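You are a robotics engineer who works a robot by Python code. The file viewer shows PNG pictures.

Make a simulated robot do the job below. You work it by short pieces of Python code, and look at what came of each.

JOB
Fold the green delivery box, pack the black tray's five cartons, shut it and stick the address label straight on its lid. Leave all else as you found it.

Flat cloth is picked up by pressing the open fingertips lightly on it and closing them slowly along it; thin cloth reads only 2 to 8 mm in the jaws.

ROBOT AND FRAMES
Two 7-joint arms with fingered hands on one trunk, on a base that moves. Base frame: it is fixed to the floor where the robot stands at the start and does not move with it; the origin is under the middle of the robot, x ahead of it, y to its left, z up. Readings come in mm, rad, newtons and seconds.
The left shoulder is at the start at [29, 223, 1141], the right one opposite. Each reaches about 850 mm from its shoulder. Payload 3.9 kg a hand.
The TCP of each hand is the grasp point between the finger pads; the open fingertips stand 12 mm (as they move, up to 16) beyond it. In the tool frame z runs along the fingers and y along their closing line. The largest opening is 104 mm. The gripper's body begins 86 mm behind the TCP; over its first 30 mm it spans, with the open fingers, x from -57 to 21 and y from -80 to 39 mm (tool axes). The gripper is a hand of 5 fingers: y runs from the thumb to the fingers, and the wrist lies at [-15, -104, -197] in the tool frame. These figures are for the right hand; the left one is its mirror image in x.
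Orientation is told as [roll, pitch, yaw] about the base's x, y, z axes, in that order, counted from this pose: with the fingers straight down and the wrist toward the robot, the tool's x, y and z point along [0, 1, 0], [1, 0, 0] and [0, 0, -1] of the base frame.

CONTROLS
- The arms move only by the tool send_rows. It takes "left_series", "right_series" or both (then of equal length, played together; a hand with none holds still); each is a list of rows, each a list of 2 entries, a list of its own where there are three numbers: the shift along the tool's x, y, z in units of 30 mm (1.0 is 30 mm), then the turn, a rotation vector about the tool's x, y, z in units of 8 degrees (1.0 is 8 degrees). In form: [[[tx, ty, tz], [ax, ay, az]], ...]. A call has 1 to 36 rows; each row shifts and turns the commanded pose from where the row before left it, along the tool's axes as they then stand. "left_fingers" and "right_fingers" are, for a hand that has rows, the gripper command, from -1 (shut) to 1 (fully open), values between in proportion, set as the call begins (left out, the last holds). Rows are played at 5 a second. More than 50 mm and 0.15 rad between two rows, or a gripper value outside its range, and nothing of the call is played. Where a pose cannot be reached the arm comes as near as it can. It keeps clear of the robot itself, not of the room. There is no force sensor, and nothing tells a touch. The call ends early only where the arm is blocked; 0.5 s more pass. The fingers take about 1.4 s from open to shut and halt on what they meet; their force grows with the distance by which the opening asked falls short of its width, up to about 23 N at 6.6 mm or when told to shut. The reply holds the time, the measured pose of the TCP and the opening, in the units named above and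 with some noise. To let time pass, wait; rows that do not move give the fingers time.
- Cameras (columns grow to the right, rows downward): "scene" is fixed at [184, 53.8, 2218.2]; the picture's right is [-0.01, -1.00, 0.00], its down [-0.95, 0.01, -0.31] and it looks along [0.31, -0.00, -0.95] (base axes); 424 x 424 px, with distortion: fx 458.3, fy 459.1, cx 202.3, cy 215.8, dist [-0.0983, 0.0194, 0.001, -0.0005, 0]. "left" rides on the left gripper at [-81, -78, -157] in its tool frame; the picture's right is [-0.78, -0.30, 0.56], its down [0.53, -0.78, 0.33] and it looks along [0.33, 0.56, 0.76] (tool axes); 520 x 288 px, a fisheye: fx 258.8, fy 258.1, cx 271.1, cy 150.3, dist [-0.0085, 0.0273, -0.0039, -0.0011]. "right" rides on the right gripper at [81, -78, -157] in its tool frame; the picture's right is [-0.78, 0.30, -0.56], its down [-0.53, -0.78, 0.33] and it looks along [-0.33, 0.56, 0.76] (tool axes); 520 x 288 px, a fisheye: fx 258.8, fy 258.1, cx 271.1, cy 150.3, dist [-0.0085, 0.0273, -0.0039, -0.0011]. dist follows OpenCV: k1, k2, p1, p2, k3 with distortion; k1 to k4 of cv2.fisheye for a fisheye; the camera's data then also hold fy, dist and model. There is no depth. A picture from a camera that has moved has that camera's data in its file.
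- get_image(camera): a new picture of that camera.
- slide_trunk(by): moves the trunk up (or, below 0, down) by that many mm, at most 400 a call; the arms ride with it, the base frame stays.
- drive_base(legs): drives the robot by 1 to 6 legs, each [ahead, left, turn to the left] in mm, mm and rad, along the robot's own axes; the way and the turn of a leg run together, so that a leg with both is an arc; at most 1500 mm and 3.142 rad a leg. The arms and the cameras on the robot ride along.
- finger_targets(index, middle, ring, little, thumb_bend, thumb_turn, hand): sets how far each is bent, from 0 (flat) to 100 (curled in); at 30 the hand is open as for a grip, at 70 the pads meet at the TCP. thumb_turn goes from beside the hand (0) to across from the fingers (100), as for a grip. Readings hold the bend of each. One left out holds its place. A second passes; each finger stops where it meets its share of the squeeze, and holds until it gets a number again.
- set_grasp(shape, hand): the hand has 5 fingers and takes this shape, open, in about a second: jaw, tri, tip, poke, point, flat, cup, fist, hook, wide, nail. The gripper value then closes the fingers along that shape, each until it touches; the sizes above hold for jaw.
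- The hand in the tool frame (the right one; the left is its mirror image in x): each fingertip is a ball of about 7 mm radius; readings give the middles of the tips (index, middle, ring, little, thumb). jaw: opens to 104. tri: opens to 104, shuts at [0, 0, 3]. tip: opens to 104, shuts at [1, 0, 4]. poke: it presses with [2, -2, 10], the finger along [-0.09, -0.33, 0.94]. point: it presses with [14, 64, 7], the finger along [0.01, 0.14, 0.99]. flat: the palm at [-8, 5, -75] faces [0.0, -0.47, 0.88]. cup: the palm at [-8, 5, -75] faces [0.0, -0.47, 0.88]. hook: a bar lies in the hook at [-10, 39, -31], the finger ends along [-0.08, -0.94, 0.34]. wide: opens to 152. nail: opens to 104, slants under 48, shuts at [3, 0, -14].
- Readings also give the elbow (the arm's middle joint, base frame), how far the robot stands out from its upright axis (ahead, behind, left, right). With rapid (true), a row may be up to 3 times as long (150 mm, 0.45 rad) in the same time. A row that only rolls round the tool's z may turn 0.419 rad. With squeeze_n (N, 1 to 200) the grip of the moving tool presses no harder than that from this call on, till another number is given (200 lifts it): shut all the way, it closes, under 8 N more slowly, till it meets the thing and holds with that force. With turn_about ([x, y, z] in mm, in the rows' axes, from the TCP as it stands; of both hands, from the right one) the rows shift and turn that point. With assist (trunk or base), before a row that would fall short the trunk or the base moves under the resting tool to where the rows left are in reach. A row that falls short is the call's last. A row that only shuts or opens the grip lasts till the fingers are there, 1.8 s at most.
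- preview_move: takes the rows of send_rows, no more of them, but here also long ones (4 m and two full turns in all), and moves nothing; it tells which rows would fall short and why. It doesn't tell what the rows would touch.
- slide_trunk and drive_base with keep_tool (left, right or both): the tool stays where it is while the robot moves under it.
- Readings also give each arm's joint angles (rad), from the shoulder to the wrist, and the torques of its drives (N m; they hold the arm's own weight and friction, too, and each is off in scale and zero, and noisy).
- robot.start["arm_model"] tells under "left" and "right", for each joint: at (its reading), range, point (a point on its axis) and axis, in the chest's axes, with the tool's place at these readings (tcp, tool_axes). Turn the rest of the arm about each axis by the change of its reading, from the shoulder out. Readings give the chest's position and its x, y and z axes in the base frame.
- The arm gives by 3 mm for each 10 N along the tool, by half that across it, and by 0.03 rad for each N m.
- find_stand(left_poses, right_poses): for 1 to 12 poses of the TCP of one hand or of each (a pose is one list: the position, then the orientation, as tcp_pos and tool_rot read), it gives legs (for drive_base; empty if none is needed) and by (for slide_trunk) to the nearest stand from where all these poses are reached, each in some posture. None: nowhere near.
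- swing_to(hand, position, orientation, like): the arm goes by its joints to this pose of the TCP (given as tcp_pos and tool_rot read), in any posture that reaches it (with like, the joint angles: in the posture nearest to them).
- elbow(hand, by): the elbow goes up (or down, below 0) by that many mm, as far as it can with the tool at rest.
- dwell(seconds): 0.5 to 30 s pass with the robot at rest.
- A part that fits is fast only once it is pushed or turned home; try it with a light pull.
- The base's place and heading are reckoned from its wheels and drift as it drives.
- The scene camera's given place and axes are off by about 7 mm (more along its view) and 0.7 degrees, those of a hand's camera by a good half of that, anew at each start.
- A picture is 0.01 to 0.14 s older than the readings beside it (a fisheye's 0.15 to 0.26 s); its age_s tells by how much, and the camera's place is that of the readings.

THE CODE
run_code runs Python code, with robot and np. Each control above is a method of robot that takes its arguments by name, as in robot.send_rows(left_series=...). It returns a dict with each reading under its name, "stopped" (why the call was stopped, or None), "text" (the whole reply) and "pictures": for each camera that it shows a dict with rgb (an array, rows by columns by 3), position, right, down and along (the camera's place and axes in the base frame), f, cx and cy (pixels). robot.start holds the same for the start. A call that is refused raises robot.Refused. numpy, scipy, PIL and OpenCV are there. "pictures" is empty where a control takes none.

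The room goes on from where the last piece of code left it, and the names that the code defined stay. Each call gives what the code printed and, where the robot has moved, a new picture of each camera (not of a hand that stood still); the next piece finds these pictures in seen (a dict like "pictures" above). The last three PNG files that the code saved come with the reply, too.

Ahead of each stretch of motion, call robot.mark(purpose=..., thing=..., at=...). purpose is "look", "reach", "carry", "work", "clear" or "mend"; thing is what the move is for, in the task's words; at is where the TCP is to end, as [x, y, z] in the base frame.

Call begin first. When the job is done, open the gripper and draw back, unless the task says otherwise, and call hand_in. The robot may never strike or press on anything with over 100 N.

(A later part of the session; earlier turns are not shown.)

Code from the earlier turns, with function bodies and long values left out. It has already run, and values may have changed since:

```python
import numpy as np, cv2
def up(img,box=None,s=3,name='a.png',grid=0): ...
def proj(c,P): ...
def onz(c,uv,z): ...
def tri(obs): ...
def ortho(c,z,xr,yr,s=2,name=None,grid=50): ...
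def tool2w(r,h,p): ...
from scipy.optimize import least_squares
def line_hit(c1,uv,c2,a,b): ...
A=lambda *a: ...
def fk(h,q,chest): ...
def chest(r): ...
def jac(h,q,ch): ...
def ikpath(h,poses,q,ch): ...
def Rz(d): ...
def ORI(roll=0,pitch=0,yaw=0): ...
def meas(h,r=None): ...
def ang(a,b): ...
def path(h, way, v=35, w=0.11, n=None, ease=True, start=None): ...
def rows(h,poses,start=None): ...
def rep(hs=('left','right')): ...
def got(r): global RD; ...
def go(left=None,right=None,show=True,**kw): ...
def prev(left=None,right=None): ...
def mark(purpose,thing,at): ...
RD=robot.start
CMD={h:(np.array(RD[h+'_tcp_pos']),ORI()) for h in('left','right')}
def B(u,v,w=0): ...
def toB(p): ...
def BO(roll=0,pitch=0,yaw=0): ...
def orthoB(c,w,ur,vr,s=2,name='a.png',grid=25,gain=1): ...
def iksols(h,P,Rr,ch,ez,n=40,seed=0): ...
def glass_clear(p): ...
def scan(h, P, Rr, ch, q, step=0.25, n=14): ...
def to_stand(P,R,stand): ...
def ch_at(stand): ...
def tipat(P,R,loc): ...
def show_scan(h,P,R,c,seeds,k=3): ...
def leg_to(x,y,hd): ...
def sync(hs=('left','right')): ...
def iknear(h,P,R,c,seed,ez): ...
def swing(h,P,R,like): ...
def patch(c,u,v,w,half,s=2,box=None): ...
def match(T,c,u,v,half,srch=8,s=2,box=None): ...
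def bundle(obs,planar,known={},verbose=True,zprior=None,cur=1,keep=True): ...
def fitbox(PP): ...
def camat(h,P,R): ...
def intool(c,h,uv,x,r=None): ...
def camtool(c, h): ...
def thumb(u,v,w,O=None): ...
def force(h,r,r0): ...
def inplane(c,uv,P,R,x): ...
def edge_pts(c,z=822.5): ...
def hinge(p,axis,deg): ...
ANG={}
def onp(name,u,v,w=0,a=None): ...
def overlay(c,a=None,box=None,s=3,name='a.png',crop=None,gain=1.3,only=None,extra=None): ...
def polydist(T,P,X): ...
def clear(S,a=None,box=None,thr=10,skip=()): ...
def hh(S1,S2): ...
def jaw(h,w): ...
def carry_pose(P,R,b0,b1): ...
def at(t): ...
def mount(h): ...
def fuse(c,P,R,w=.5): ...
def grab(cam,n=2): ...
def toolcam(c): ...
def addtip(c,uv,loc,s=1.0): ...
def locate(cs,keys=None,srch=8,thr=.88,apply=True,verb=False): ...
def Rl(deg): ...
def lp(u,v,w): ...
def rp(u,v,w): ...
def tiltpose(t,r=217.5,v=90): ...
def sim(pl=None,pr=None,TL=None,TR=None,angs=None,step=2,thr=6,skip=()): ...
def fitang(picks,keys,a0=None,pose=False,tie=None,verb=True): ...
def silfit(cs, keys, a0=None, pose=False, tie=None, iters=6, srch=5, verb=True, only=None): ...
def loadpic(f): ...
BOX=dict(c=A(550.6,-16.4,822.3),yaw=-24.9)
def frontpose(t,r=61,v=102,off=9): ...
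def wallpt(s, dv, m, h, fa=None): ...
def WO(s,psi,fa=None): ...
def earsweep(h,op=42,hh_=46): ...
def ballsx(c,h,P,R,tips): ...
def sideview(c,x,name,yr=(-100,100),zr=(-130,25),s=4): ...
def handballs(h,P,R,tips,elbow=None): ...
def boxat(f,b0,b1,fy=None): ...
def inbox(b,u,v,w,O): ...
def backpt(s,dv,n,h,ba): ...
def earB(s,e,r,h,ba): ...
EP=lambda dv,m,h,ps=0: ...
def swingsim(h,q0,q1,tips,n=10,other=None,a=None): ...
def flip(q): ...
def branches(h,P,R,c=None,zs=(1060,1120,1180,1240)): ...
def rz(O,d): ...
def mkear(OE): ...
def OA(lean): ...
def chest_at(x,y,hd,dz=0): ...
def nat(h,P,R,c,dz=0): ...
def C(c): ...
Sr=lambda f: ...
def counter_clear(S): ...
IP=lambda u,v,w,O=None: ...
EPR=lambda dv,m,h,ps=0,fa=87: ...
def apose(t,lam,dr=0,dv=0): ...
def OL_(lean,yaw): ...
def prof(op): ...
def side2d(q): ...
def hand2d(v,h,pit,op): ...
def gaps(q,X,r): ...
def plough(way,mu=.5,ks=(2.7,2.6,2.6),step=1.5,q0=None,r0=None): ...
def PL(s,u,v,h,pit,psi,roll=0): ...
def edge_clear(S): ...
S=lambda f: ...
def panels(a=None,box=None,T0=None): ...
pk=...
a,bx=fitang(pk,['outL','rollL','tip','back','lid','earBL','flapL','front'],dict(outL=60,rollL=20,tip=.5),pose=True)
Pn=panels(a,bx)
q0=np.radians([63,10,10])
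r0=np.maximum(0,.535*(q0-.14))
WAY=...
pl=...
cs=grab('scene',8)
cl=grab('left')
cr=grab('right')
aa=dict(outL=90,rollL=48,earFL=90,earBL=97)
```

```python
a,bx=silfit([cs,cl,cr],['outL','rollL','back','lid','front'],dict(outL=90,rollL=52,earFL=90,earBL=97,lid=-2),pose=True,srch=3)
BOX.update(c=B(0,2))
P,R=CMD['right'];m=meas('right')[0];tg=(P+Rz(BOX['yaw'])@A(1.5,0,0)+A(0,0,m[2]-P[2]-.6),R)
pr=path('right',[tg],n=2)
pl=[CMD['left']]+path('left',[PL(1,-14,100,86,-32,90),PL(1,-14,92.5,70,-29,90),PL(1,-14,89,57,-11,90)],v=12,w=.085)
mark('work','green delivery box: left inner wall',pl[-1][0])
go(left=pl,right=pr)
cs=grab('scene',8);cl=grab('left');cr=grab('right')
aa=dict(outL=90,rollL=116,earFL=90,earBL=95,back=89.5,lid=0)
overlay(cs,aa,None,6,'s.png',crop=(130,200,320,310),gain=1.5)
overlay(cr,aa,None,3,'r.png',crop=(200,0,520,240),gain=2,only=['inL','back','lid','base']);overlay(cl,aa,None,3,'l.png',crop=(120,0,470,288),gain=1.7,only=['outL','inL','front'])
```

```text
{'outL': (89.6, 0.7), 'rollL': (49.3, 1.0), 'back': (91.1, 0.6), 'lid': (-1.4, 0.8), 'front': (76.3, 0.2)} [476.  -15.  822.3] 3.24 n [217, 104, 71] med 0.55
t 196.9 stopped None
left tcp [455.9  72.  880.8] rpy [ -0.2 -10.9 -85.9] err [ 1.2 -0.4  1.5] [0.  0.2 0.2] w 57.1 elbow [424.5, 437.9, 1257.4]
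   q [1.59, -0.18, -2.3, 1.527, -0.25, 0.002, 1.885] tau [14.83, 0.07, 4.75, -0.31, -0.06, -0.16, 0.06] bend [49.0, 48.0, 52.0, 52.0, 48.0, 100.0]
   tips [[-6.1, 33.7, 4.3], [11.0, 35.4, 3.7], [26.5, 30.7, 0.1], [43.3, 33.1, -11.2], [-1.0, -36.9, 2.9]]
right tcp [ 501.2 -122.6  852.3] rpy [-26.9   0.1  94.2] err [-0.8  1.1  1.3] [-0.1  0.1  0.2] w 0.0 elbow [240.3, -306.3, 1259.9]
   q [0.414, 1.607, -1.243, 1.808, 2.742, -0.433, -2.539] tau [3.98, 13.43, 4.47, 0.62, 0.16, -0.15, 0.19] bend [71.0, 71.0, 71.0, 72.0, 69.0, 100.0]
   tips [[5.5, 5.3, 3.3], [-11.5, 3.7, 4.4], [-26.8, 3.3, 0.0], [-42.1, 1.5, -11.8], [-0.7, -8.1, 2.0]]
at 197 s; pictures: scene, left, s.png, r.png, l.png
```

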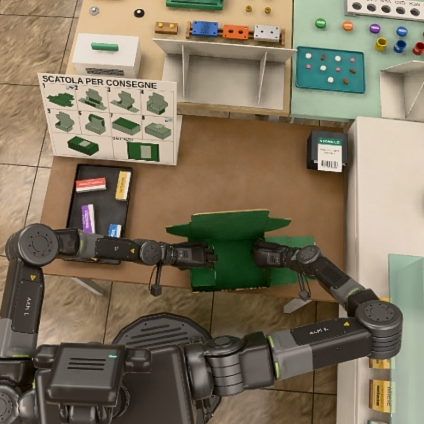

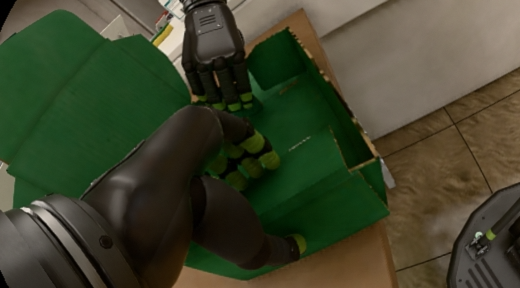

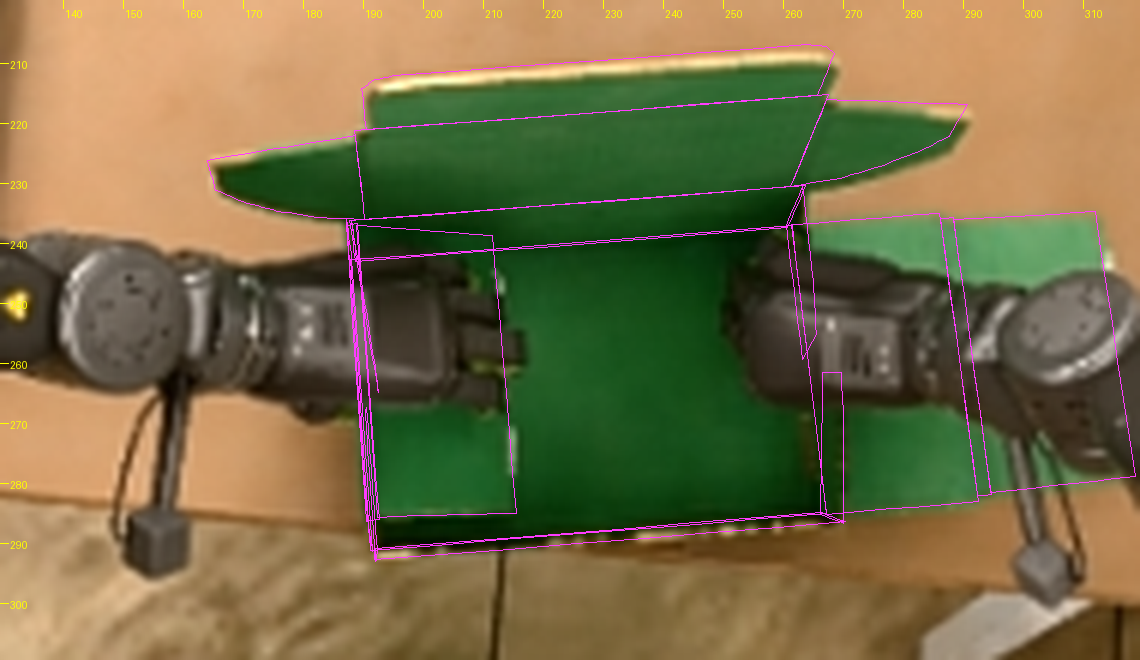

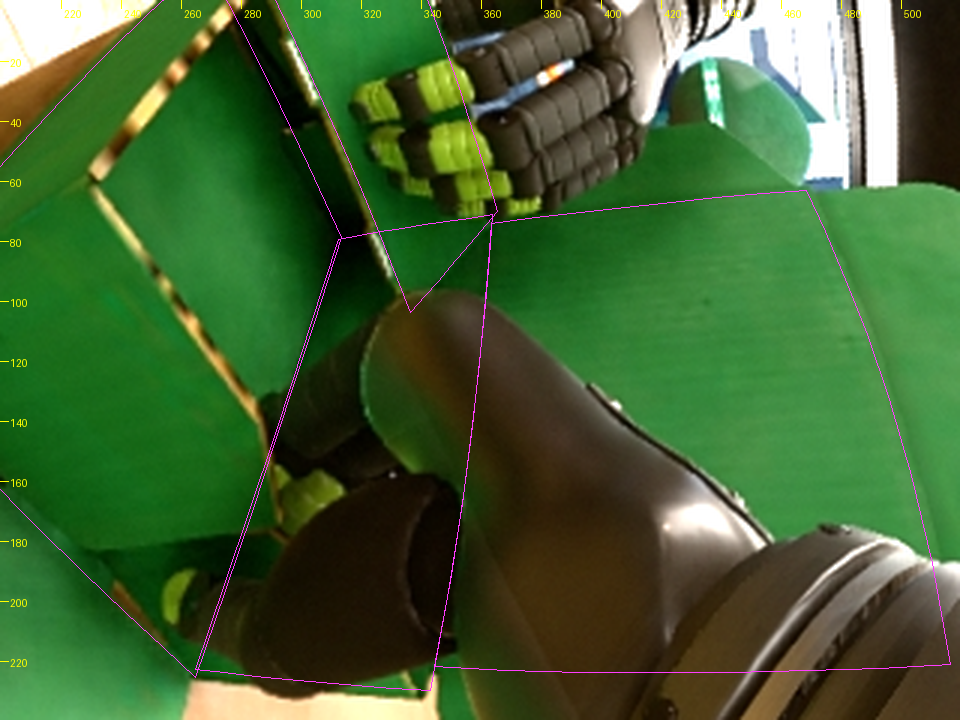

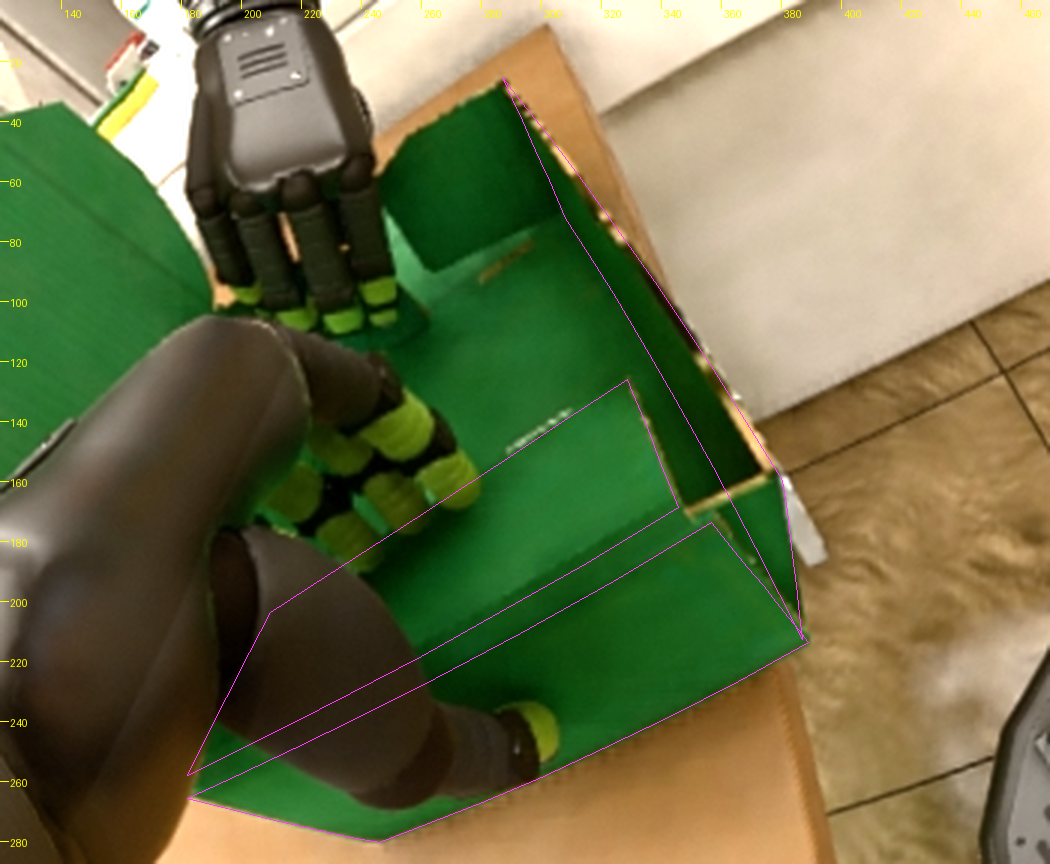

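```python
import inspect
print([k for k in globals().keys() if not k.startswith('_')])
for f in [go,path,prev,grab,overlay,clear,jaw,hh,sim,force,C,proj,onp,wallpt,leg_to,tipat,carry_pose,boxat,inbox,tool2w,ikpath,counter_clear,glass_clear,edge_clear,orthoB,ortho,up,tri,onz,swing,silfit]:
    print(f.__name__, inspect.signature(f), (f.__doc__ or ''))
rep()
print(RD.keys())
print(CMD)
```

```text
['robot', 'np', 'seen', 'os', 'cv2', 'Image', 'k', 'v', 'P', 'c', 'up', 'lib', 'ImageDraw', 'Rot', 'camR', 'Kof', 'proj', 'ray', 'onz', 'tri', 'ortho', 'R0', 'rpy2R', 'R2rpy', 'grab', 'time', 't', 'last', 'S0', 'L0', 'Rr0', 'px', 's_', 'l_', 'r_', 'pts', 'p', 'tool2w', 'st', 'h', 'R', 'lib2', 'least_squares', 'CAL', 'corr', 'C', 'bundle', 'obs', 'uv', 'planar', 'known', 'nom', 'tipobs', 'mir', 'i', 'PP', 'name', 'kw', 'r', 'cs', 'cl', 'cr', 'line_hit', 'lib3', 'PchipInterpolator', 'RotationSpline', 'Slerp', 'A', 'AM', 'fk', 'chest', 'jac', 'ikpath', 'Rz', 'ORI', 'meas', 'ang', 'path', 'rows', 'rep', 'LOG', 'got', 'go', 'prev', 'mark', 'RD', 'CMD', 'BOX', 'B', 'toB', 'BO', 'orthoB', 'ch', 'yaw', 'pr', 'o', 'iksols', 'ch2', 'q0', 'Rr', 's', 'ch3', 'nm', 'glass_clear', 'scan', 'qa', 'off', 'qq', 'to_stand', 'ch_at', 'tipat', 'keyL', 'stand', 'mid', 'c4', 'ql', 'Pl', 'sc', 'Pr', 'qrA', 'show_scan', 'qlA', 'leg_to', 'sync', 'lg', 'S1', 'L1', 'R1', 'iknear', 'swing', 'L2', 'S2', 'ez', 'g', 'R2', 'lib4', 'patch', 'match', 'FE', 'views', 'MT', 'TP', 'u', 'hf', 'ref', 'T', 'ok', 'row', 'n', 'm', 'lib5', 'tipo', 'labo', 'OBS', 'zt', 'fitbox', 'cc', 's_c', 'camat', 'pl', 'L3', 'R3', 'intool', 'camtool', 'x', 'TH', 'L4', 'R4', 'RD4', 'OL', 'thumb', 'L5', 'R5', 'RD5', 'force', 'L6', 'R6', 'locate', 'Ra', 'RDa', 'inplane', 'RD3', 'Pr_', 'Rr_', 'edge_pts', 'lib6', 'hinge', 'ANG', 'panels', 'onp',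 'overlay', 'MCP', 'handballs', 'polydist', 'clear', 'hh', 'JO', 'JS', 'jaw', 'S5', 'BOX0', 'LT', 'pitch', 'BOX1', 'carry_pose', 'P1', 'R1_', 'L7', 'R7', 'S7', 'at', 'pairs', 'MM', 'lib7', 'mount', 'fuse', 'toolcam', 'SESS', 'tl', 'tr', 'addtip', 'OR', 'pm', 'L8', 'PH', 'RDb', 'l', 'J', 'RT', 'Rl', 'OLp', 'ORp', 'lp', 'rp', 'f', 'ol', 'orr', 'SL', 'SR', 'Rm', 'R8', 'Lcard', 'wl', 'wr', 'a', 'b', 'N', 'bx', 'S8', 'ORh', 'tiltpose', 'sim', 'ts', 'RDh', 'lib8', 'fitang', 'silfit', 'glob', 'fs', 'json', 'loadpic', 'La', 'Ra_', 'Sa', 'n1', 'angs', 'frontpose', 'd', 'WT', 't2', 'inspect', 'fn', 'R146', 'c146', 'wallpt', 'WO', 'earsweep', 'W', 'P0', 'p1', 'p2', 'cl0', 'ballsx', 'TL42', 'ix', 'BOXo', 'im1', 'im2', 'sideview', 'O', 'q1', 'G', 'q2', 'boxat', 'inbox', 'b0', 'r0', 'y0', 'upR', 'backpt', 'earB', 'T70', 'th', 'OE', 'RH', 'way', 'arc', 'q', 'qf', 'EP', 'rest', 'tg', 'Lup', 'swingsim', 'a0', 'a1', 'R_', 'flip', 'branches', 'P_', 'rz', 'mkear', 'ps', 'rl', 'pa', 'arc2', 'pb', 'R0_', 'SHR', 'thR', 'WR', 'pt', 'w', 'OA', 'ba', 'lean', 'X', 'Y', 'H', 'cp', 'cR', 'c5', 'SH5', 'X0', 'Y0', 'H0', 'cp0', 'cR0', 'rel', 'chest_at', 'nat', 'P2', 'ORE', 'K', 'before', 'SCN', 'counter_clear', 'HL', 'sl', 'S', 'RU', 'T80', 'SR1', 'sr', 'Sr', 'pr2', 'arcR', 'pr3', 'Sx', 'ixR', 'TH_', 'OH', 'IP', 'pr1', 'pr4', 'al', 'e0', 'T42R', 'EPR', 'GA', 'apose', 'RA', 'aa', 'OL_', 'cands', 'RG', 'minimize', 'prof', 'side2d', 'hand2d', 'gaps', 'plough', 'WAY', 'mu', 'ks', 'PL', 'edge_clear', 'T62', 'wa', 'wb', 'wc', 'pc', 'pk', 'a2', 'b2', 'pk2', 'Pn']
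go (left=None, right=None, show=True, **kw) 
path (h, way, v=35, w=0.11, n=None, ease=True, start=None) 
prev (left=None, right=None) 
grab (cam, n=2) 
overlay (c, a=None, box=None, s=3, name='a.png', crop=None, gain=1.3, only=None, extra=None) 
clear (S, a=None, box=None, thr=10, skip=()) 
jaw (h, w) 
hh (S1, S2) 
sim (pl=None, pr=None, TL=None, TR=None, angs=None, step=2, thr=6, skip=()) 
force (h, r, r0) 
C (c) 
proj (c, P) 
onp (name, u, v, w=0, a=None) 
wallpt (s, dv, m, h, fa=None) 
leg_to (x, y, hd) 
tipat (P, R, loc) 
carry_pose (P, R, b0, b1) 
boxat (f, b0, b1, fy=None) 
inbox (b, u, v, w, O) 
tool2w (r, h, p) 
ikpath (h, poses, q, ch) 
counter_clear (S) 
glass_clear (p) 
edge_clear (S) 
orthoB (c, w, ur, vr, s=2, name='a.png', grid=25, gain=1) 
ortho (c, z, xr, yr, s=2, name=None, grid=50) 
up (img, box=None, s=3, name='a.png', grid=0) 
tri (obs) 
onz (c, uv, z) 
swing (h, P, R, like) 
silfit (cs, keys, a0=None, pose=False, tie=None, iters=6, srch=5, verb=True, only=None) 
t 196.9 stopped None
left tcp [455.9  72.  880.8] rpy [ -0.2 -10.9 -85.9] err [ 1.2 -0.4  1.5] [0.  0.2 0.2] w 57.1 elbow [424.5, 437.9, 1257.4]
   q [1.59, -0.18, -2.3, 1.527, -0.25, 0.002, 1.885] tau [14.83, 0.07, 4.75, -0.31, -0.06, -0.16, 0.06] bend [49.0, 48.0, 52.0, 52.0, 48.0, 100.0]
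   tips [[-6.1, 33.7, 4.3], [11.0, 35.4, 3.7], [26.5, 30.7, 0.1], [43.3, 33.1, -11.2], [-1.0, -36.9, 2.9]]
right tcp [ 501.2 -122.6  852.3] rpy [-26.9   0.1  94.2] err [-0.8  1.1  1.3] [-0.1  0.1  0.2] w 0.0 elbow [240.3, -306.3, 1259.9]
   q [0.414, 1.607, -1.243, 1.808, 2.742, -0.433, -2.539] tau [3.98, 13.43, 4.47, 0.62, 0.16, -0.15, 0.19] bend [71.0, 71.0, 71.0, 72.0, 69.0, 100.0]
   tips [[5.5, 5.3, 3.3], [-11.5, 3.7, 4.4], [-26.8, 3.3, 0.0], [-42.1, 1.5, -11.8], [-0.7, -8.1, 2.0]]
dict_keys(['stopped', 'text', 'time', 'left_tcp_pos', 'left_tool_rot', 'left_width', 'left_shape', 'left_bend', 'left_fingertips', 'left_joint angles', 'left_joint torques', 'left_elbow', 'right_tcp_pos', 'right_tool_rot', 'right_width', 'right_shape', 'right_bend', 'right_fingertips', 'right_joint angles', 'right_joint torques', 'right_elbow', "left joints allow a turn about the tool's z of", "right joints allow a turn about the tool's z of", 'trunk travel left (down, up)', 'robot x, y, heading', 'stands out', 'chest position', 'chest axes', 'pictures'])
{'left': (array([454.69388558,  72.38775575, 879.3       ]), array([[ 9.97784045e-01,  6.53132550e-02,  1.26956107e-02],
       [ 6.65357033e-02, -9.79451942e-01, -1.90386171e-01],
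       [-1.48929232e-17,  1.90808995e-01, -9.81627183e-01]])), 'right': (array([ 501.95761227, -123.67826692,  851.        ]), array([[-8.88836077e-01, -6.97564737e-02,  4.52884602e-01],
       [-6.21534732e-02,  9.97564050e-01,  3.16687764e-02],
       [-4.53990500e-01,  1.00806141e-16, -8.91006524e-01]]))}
at 197 s; pictures: none, as the robot has not moved
```

```python
cs=grab('scene',3);cl=grab('left',3);cr=grab('right',3)
ANG.update(outL=90,rollL=116)
overlay(cs,s=6,name='a.png',crop=(120,170,300,330))
up(cl['rgb'],s=2,name='b.png')
up(cr['rgb'],s=2,name='c.png')
```

```text
at 197 s; pictures: a.png, b.png, c.png
```

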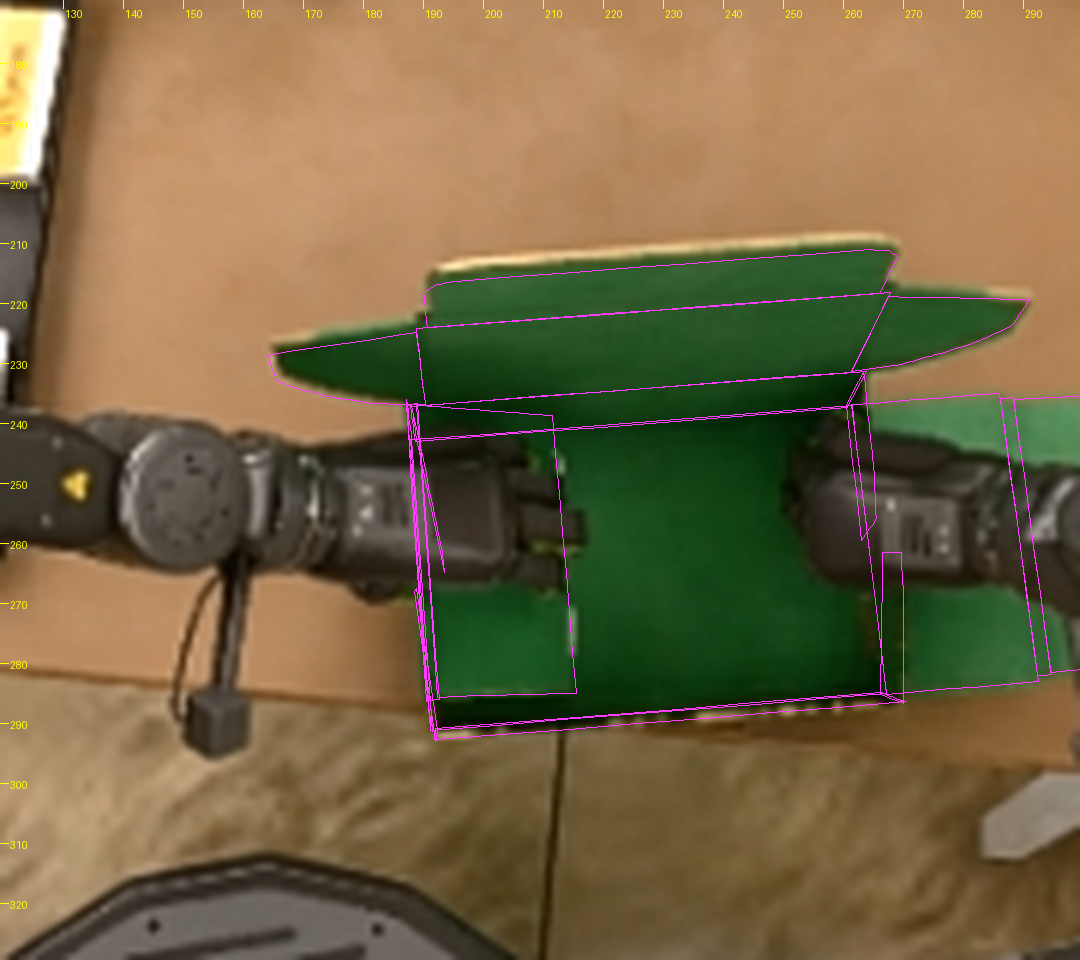

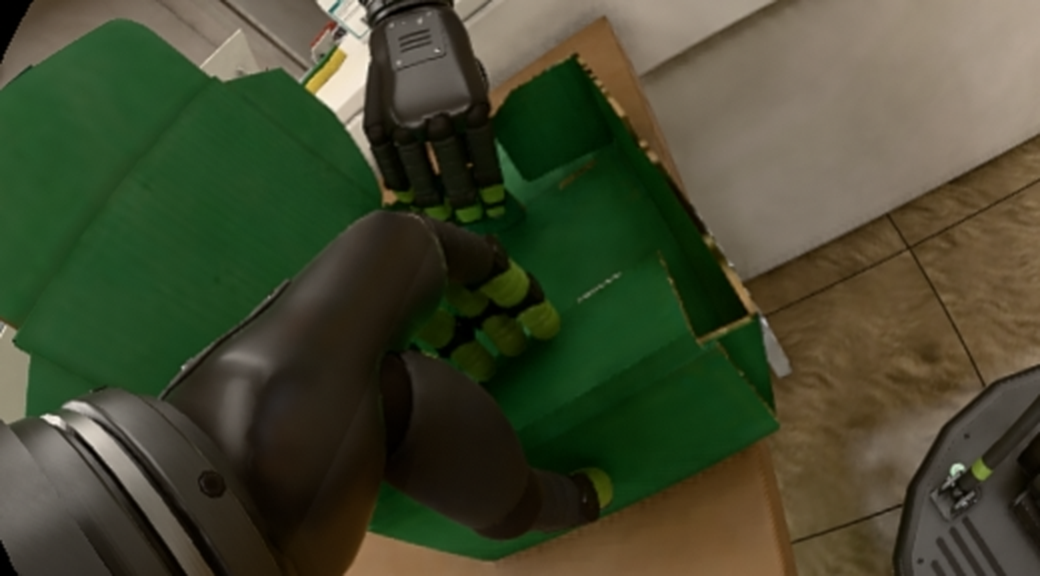

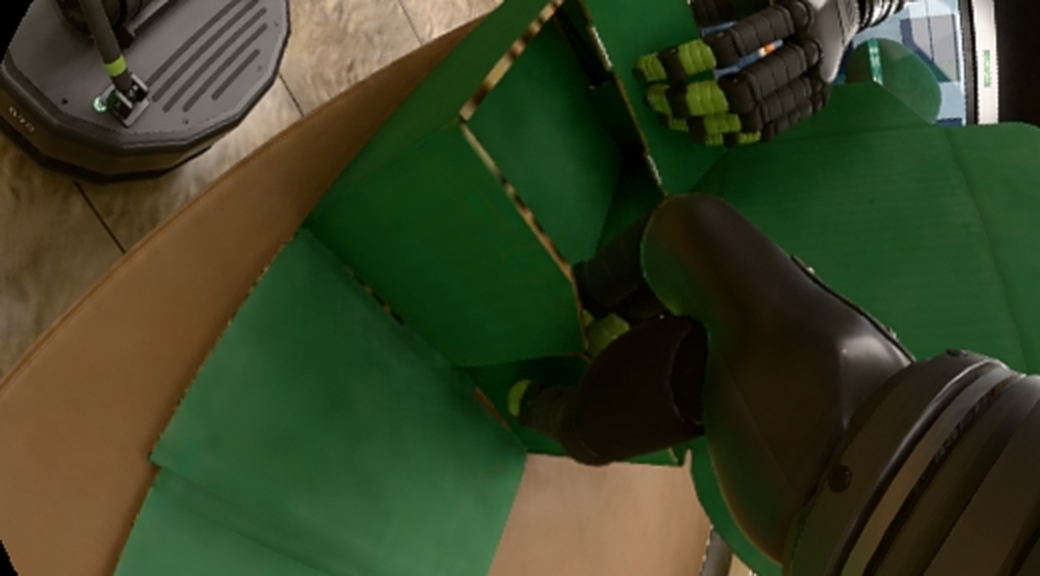

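```python
pl=path('left',[PL(1,-14,100,48,-3,90)],n=3,ease=False)
print(prev(left=pl))
mark('work','left inner wall of the green box',pl[-1][0])
r=go(left=pl,left_fingers=2*36/104-1,squeeze_n=14)
print(r['text'][:600])
cl=grab('left',2);cr=grab('right',2)
ANG.update(rollL=143)
overlay(cl,s=2,name='b.png');overlay(cr,s=2,name='c.png')
```

```text
3 rows: every row is in reach
left fingertips at the last pose, as now bent (base frame): [[451.0, 49.0, 869.0], [468.0, 48.0, 869.0], [483.0, 55.0, 873.0], [500.0, 54.0, 885.0], [452.0, 120.0, 867.0]]
{'stopped': None, 'text': 'every row is in reach\nleft fingertips at the last pose, as now bent (base frame): [[451.0, 49.0, 869.0], [468.0, 48.0, 869.0], [483.0, 55.0, 873.0], [500.0, 54.0, 885.0], [452.0, 120.0, 867.0]]', 'every row is in reach': '', 'left fingertips at the last pose, as now bent (base frame)': [[451.0, 49.0, 869.0], [468.0, 48.0, 869.0], [483.0, 55.0, 873.0], [500.0, 54.0, 885.0], [452.0, 120.0, 867.0]], 'pictures': {}}
t 198.0 stopped None
left tcp [455.3  79.5 876.7] rpy [  0.2  -3.8 -85.8] err [ 1.3 -3.9  6.4] [-0.8 -0.3  0.4] w 50.4 elbow [422.4, 400.0, 1288.2]
   q [1.703, -0.297, -2.4, 1.511, -0.162, 0.028, 1.962] tau [12.4, 1.78, -0.95, 0.02, -0.22, 0.68, -0.13] bend [50.0, 48.0, 52.0, 54.0, 53.0, 100.0]
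   tips [[-6.8, 32.7, 3.8], [11.0, 35.4, 3.7], [26.5, 30.7, 0.1], [42.9, 29.4, -11.8], [-0.4, -30.4, 3.5]]
time: 198.0
left_tcp_pos: [455.3, 79.5, 876.7]
left_tool_rot: [0.004, -0.066, -1.498]
left_width: 50.4
left_shape: jaw
left_bend: [50.0, 48.0, 52.0, 54.0, 53.0, 100.0]
left_fingertips: [[-6.8, 32.7, 3.8], [11.0, 35.4, 3.7], [26.5, 30.7, 0.1], [42.9, 29.4, -11.8], [-0.4, -30.4, 3.5]]
left_joint angles: [1.703, -0.297, -2.4, 1.511, -0.162, 0.028, 1.962]
left_joint torques: [12.4, 1.78, -0.95, 0.02, -0.22, 0.68, -0.13]
left_elbow: [422.4, 400.0, 1288.2]
right_tcp_pos: [500.7, -122.9, 852.2]
right_tool_rot: [-0.471, 0.002, 1.643]
right_width: 0.0
right_shape: wide
right_bend: [71.0, 71.0, 71.0, 72
at 198 s; pictures: scene, left, b.png, c.png
```

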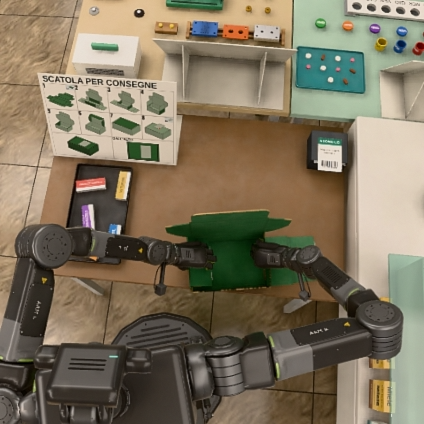

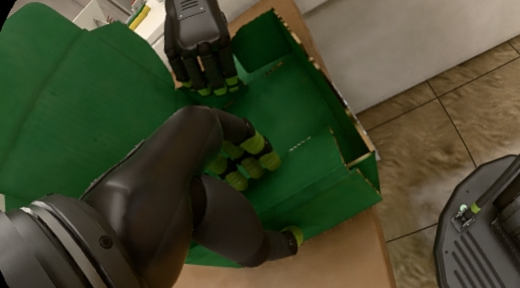

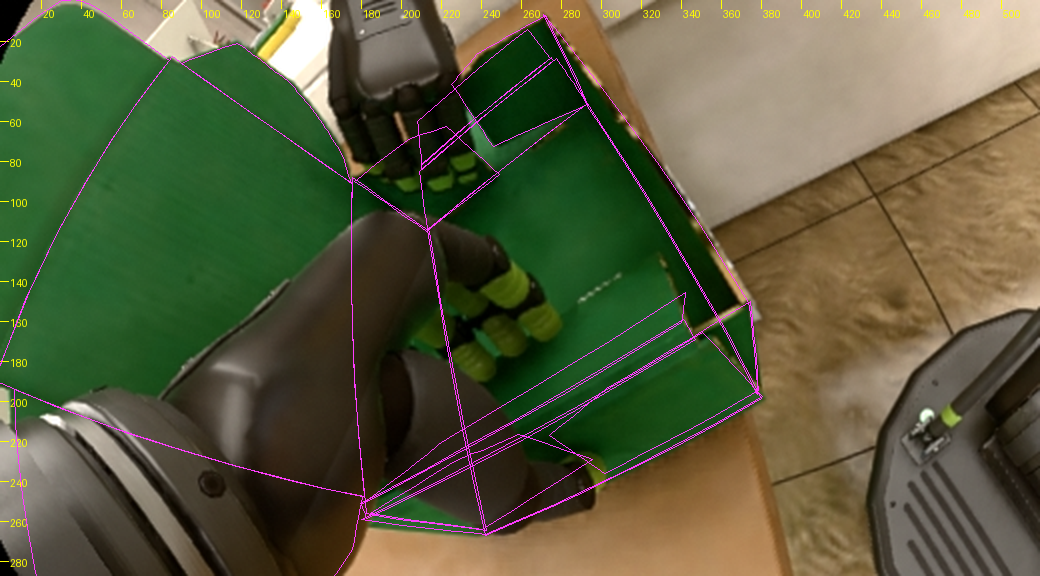

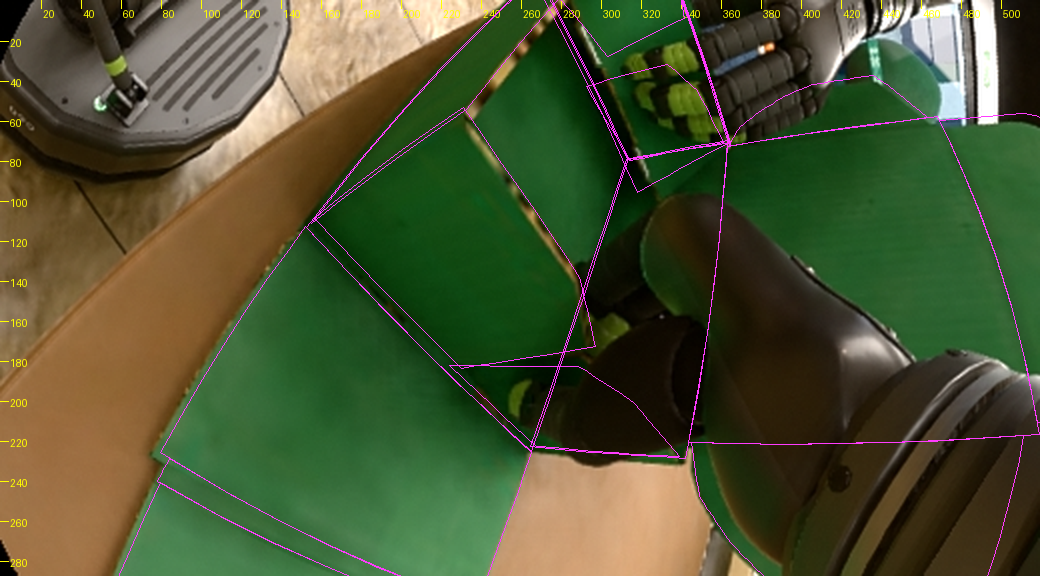

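```python
cl=grab('left',4);cr=grab('right',4);cs=grab('scene',4)
ANG.update(rollL=119)
up(np.clip(cl['rgb']*1.8,0,255).astype(np.uint8),box=(250,80,400,250),s=6,name='a.png',grid=10)
up(np.clip(cr['rgb']*2.2,0,255).astype(np.uint8),box=(220,0,400,130),s=6,name='b.png',grid=10)
overlay(cl,s=6,name='c.png',crop=(250,80,400,250),gain=1.8)
for nm,p in panels().items():
    print(nm, np.round(p[0] if isinstance(p,tuple) else p,1) if nm in('earFL',) else '')
```

```text
base 
front 
back 
lid 
tuck 
earFL [[ 2.000e-01  1.000e+00  1.000e-01  2.965e+02]
 [ 0.000e+00  1.000e-01 -1.000e+00  7.860e+01]
 [-1.000e+00  2.000e-01  0.000e+00  7.221e+02]
 [ 0.000e+00  0.000e+00  0.000e+00  1.000e+00]]
earBL 
flapL 
outL 
ridgeL 
inL 
earFR 
earBR 
flapR 
outR 
ridgeR 
inR
at 198 s; pictures: a.png, b.png, c.png
```

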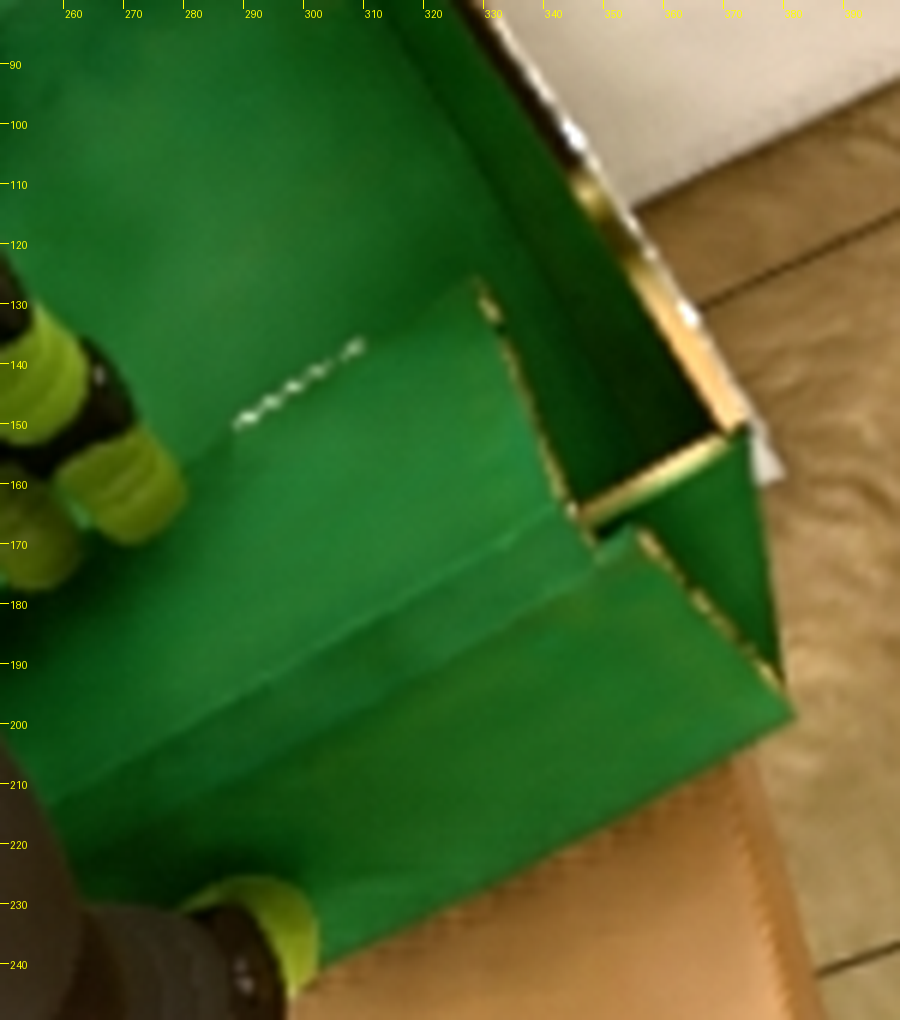

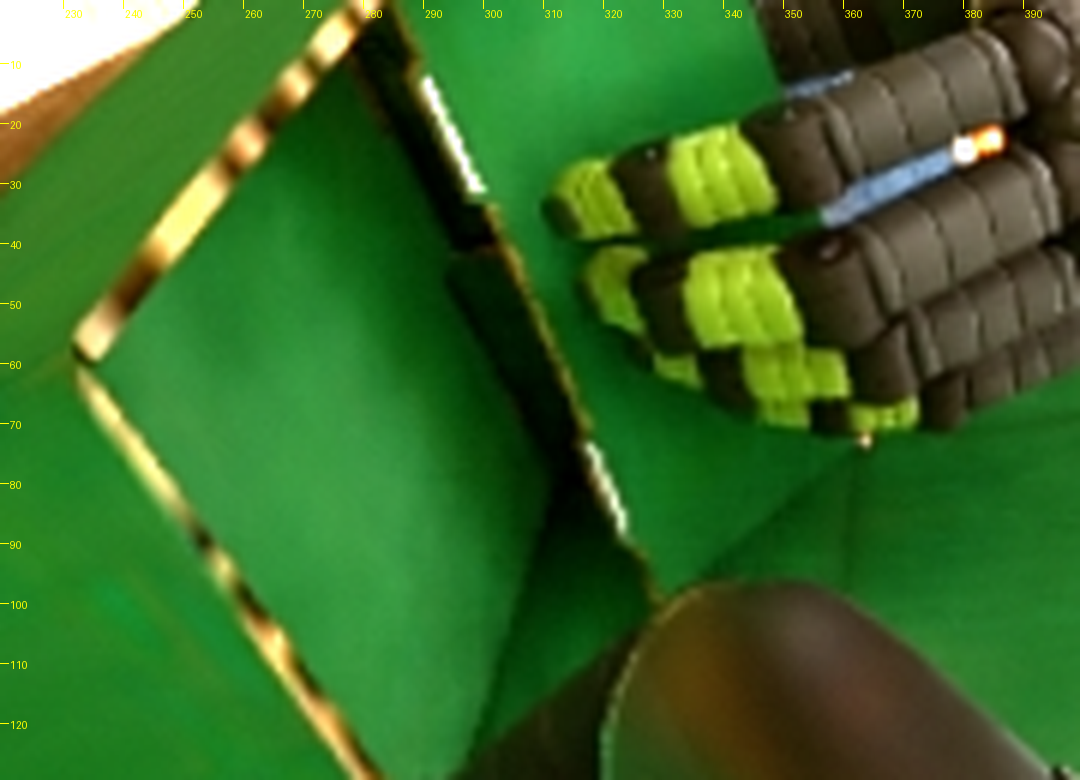

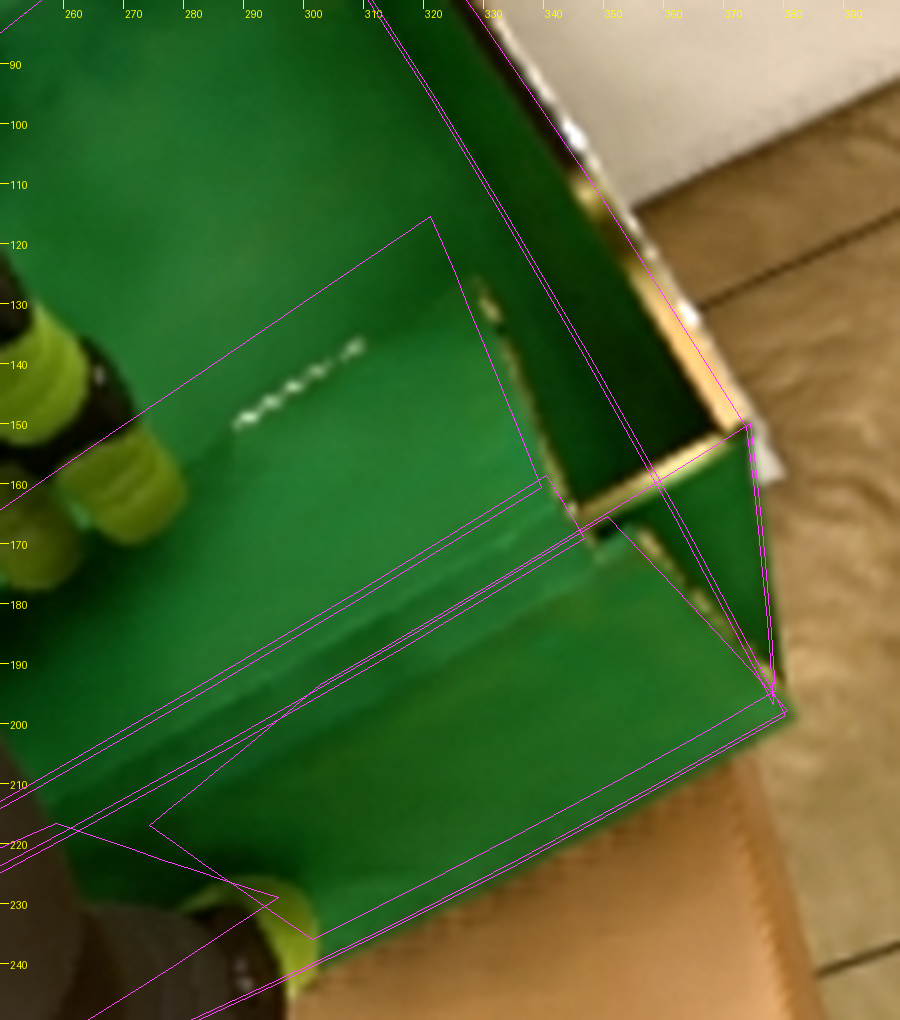

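```python
def sidept(s,u,d,al,b1,b2,w=0):
    # d = flat coordinate (>=117); returns box coords (u,v,h)
    al,b1,b2=np.radians([al,b1,b2]);p=A(117.,0);
    L=[79,7,200];an=[al,al+b1,al+b1+b2];rem=d-117
    for l,a in zip(L,an):
        t=min(rem,l);p=p+t*A(np.cos(a),np.sin(a));rem-=t;aa=a
        if rem<=1e-9:break
    p=p+w*A(-np.sin(aa),np.cos(aa))
    return A(u,s*p[0],p[1])
def Bx(b,p):
    c,s=np.cos(np.radians(b[2])),np.sin(np.radians(b[2]))
    return A(b[0]+c*p[0]-s*p[1],b[1]+s*p[0]+c*p[1],822.3+p[2])
pk=[(cl,(329,126),-72,279),(cl,(309.5,136.5),-52,283),(cl,(289,150),-28,283),(cl,(356,168),-76.5,196),(cl,(349,172),-72,196),(cl,(343,163),-72,203),(cl,(382,199),-76.5,117),
(cr,(290.5,13),-52,283),(cr,(299.5,31.5),-28,283),(cr,(318,73.5),28,283),(cr,(323.5,88),52,283),(cr,(363.5,73),72,203)]
def res(x):
    o=[]
    for c,uv,u,d in pk:
        o+=list(np.ravel(proj(c,Bx(x[3:6],sidept(1,u,d,*x[:3]))))-A(*uv))
    o+=list((x[3:6]-A(474.6,-15.5,3.8))*A(.3,.3,1))+[(x[1]-x[2])*.03]
    return o
f=least_squares(res,[90,60,60,474.6,-15.5,3.8]);print(f.x.round(1),np.round(f.fun,1))
print([sidept(1,0,d,*f.x[:3]).round(1) for d in (196,203,279)])
for i in range(5): print(toB(tool2w(RD,'left',RD['left_fingertips'][i])).round(1))
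print(onp('earFL',-76.5,114.5), BOX)
```

```text
[ 88.1  78.3  49.9 472.8 -11.7   4.5] [ 1.8 -2.2  1.6 -0.8 -0.2  0.9 -0.4  1.1 -0.4  1.5 -0.5 -0.3  1.4 -1.1
 -1.5  0.7 -0.9  1.9 -0.3  1.7  1.   3.1  4.8 -4.5 -0.5  1.1  0.7  0.9]
[array([  0. , 119.6,  79. ]), array([  0. , 112.8,  80.6]), array([ 0. , 51.6, 35.6])]
[-19.5  63.1  52.7]
[-1.7 60.6 53.1]
[13.8 65.6 56.4]
[30.1 67.8 68.3]
[-13.5 126.2  48.9]
[390.74318289  92.88010967 821.51207845] {'c': array([474.5845398 , -15.48352439, 822.3       ]), 'yaw': np.float64(3.815033384501914)}
at 198 s; pictures: none, as the robot has not moved
```

```python
for fr in (77.5,80,83,86,90):
    a=dict(front=fr,earFL=88)
    print('front',fr,[toB(onp('earFL',u,v,0,a)).round(1).tolist() for u,v in ((-153,114.5),(-151,139),(-149,163),(-138,187))])
for bk in (88,91,93):
    a=dict(back=bk)
    print('back',bk,[toB(onp('earBL',u,v,0,a)).round(1).tolist() for u,v in ((152,114.5),(148,163),(137,187))])
a=dict(outL=88,rollL=128)
print([toB(onp(n,0,v,0,a)).round(1).tolist() for n,v in (('outL',196),('ridgeL',203),('inL',279))])
# right camera: ear FR in detail for the shape of an ear
cs=grab('scene',4)
overlay(cs,a,s=8,name='a.png',crop=(175,225,285,305),gain=1.8)
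up(np.clip(cs['rgb']*1.8,0,255).astype(np.uint8),box=(175,225,285,305),s=8,name='b.png',grid=10)
overlay(cr,a,s=5,name='c.png',crop=(140,0,340,230),gain=1.8,only=('earFR','front','base'))
```

```text
front 77.5 [[-93.0, 113.7, 73.9], [-68.7, 114.6, 77.2], [-44.8, 115.4, 80.5], [-19.0, 116.2, 74.9]]
front 80 [[-89.8, 113.7, 74.5], [-65.3, 114.6, 76.8], [-41.3, 115.4, 79.0], [-15.8, 116.2, 72.4]]
front 83 [[-85.8, 113.7, 75.1], [-61.2, 114.6, 76.1], [-37.2, 115.4, 77.1], [-12.1, 116.2, 69.1]]
front 86 [[-81.8, 113.7, 75.5], [-57.2, 114.6, 75.2], [-33.2, 115.4, 74.9], [-8.5, 116.2, 65.6]]
front 90 [[-76.5, 113.7, 75.7], [-52.0, 114.6, 73.7], [-28.0, 115.4, 71.7], [-4.0, 116.2, 60.7]]
back 88 [[79.2, 113.7, 74.7], [31.1, 107.3, 72.3], [6.9, 104.1, 62.2]]
back 91 [[75.3, 113.7, 74.7], [27.3, 107.3, 69.9], [3.7, 104.1, 58.4]]
back 93 [[72.7, 113.7, 74.6], [24.9, 107.3, 68.1], [1.7, 104.1, 55.9]]
[[0.0, 119.0, 78.2], [0.0, 113.2, 80.7], [-0.0, 52.6, 36.1]]
at 198 s; pictures: a.png, b.png, c.png
```

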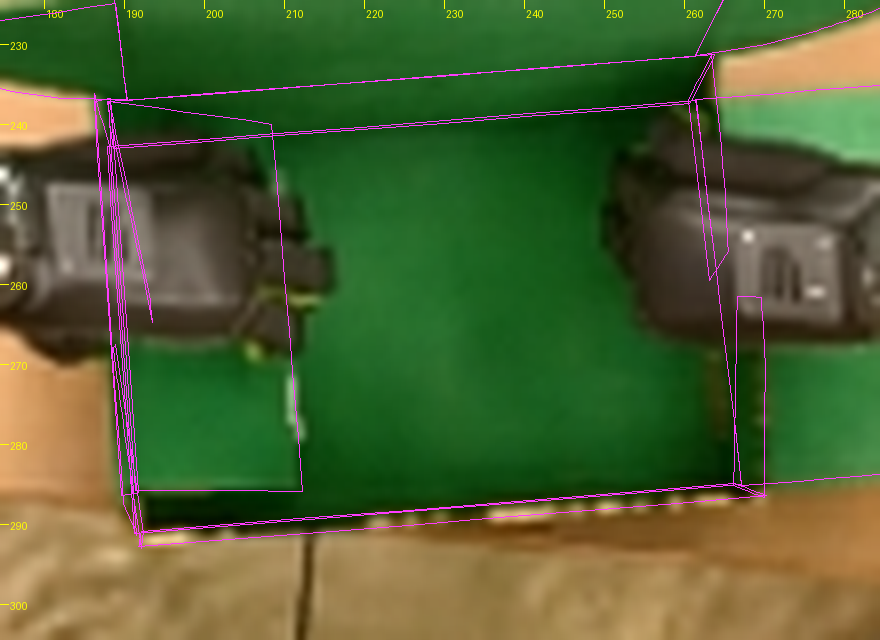

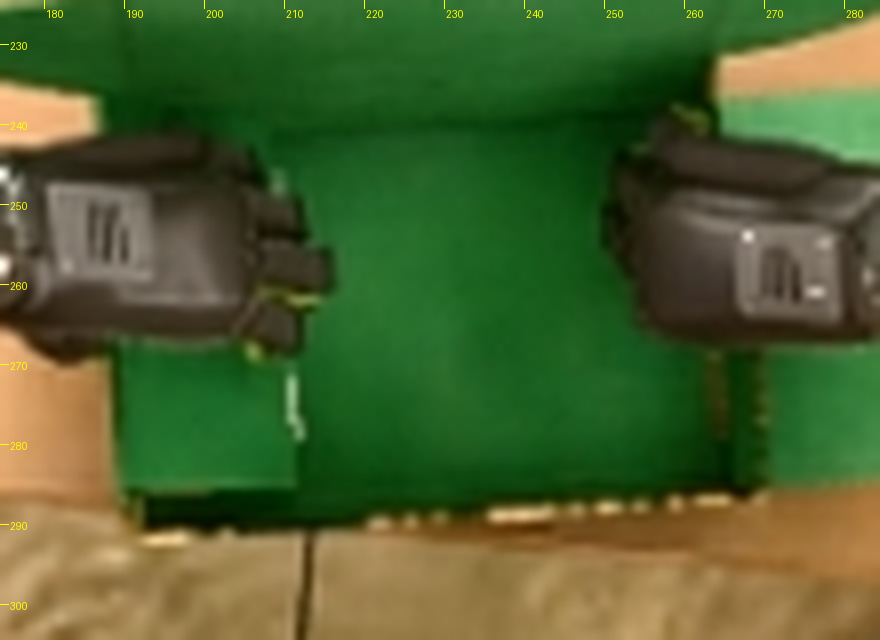

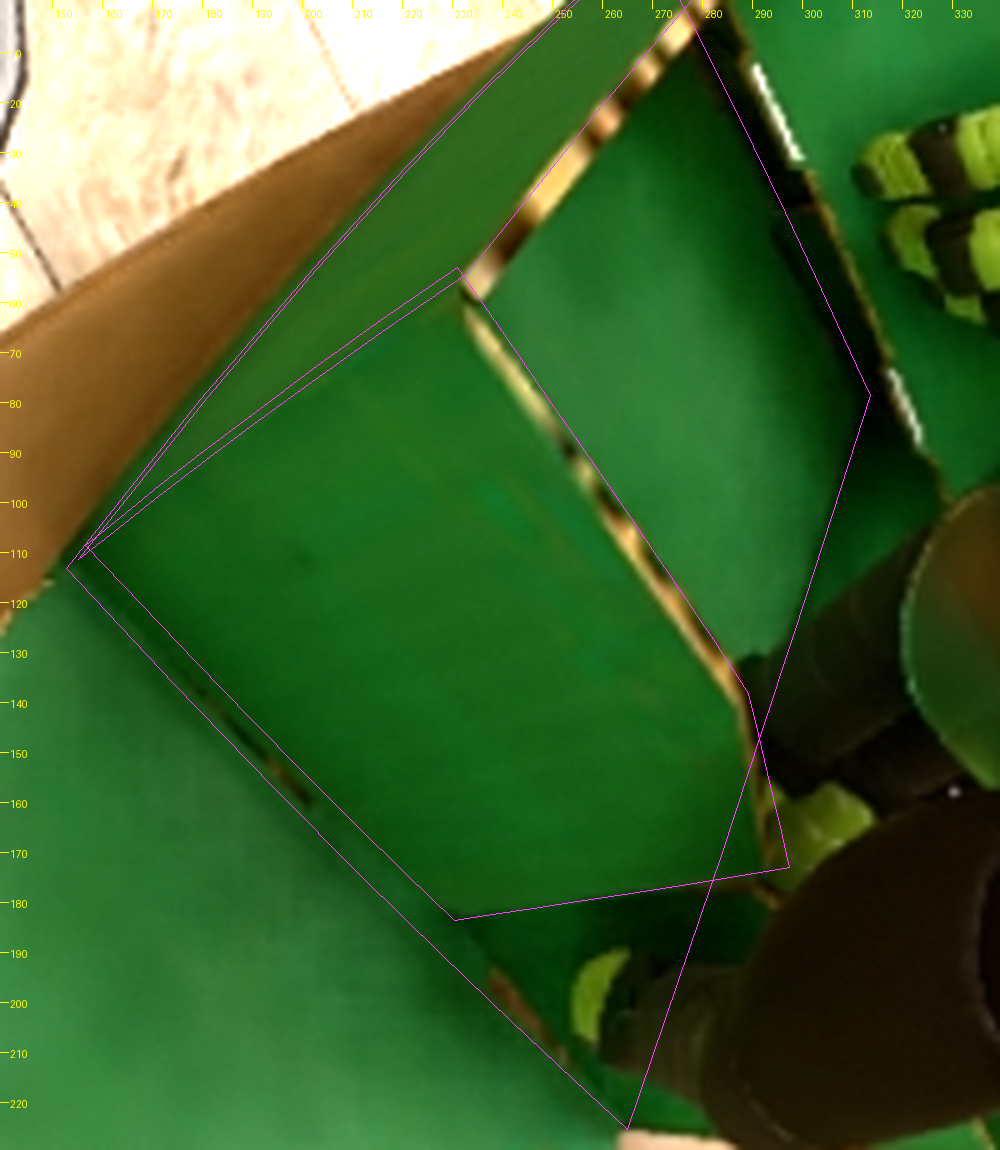

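```python
RDj=dict(RD)
mark('work','left inner wall of the green box',CMD['left'][0])
r=robot.finger_targets(hand='left',thumb_bend=50);got(r);rep(('left',))
print(force('left',RD,RDj))
cl=grab('left',3);cr=grab('right',3)
a=dict(outL=89,rollL=128)
overlay(cl,a,s=6,name='a.png',crop=(250,80,400,250),gain=1.8)
overlay(cr,a,s=6,name='b.png',crop=(220,0,400,130),gain=2.2,only=('inL','ridgeL','earFL'))
```

```text
t 198.9 stopped None
left tcp [454.7  80.2 876.4] rpy [  0.2  -3.7 -85.8] err [ 0.7 -3.2  6.1] [-0.6 -0.3  0.4] w 54.9 elbow [422.4, 400.0, 1288.2]
   q [1.703, -0.297, -2.402, 1.511, -0.162, 0.028, 1.962] tau [12.72, 0.99, -0.88, -0.63, -0.14, 0.39, 0.07] bend [49.0, 47.0, 51.0, 54.0, 50.0, 100.0]
   tips [[-6.1, 34.4, 3.7], [10.6, 37.3, 3.3], [26.9, 31.9, -0.1], [42.9, 29.4, -11.8], [0.6, -35.2, 3.6]]
[ 0.6 -2.2 -0.4]
at 199 s; pictures: scene, left, a.png, b.png
```

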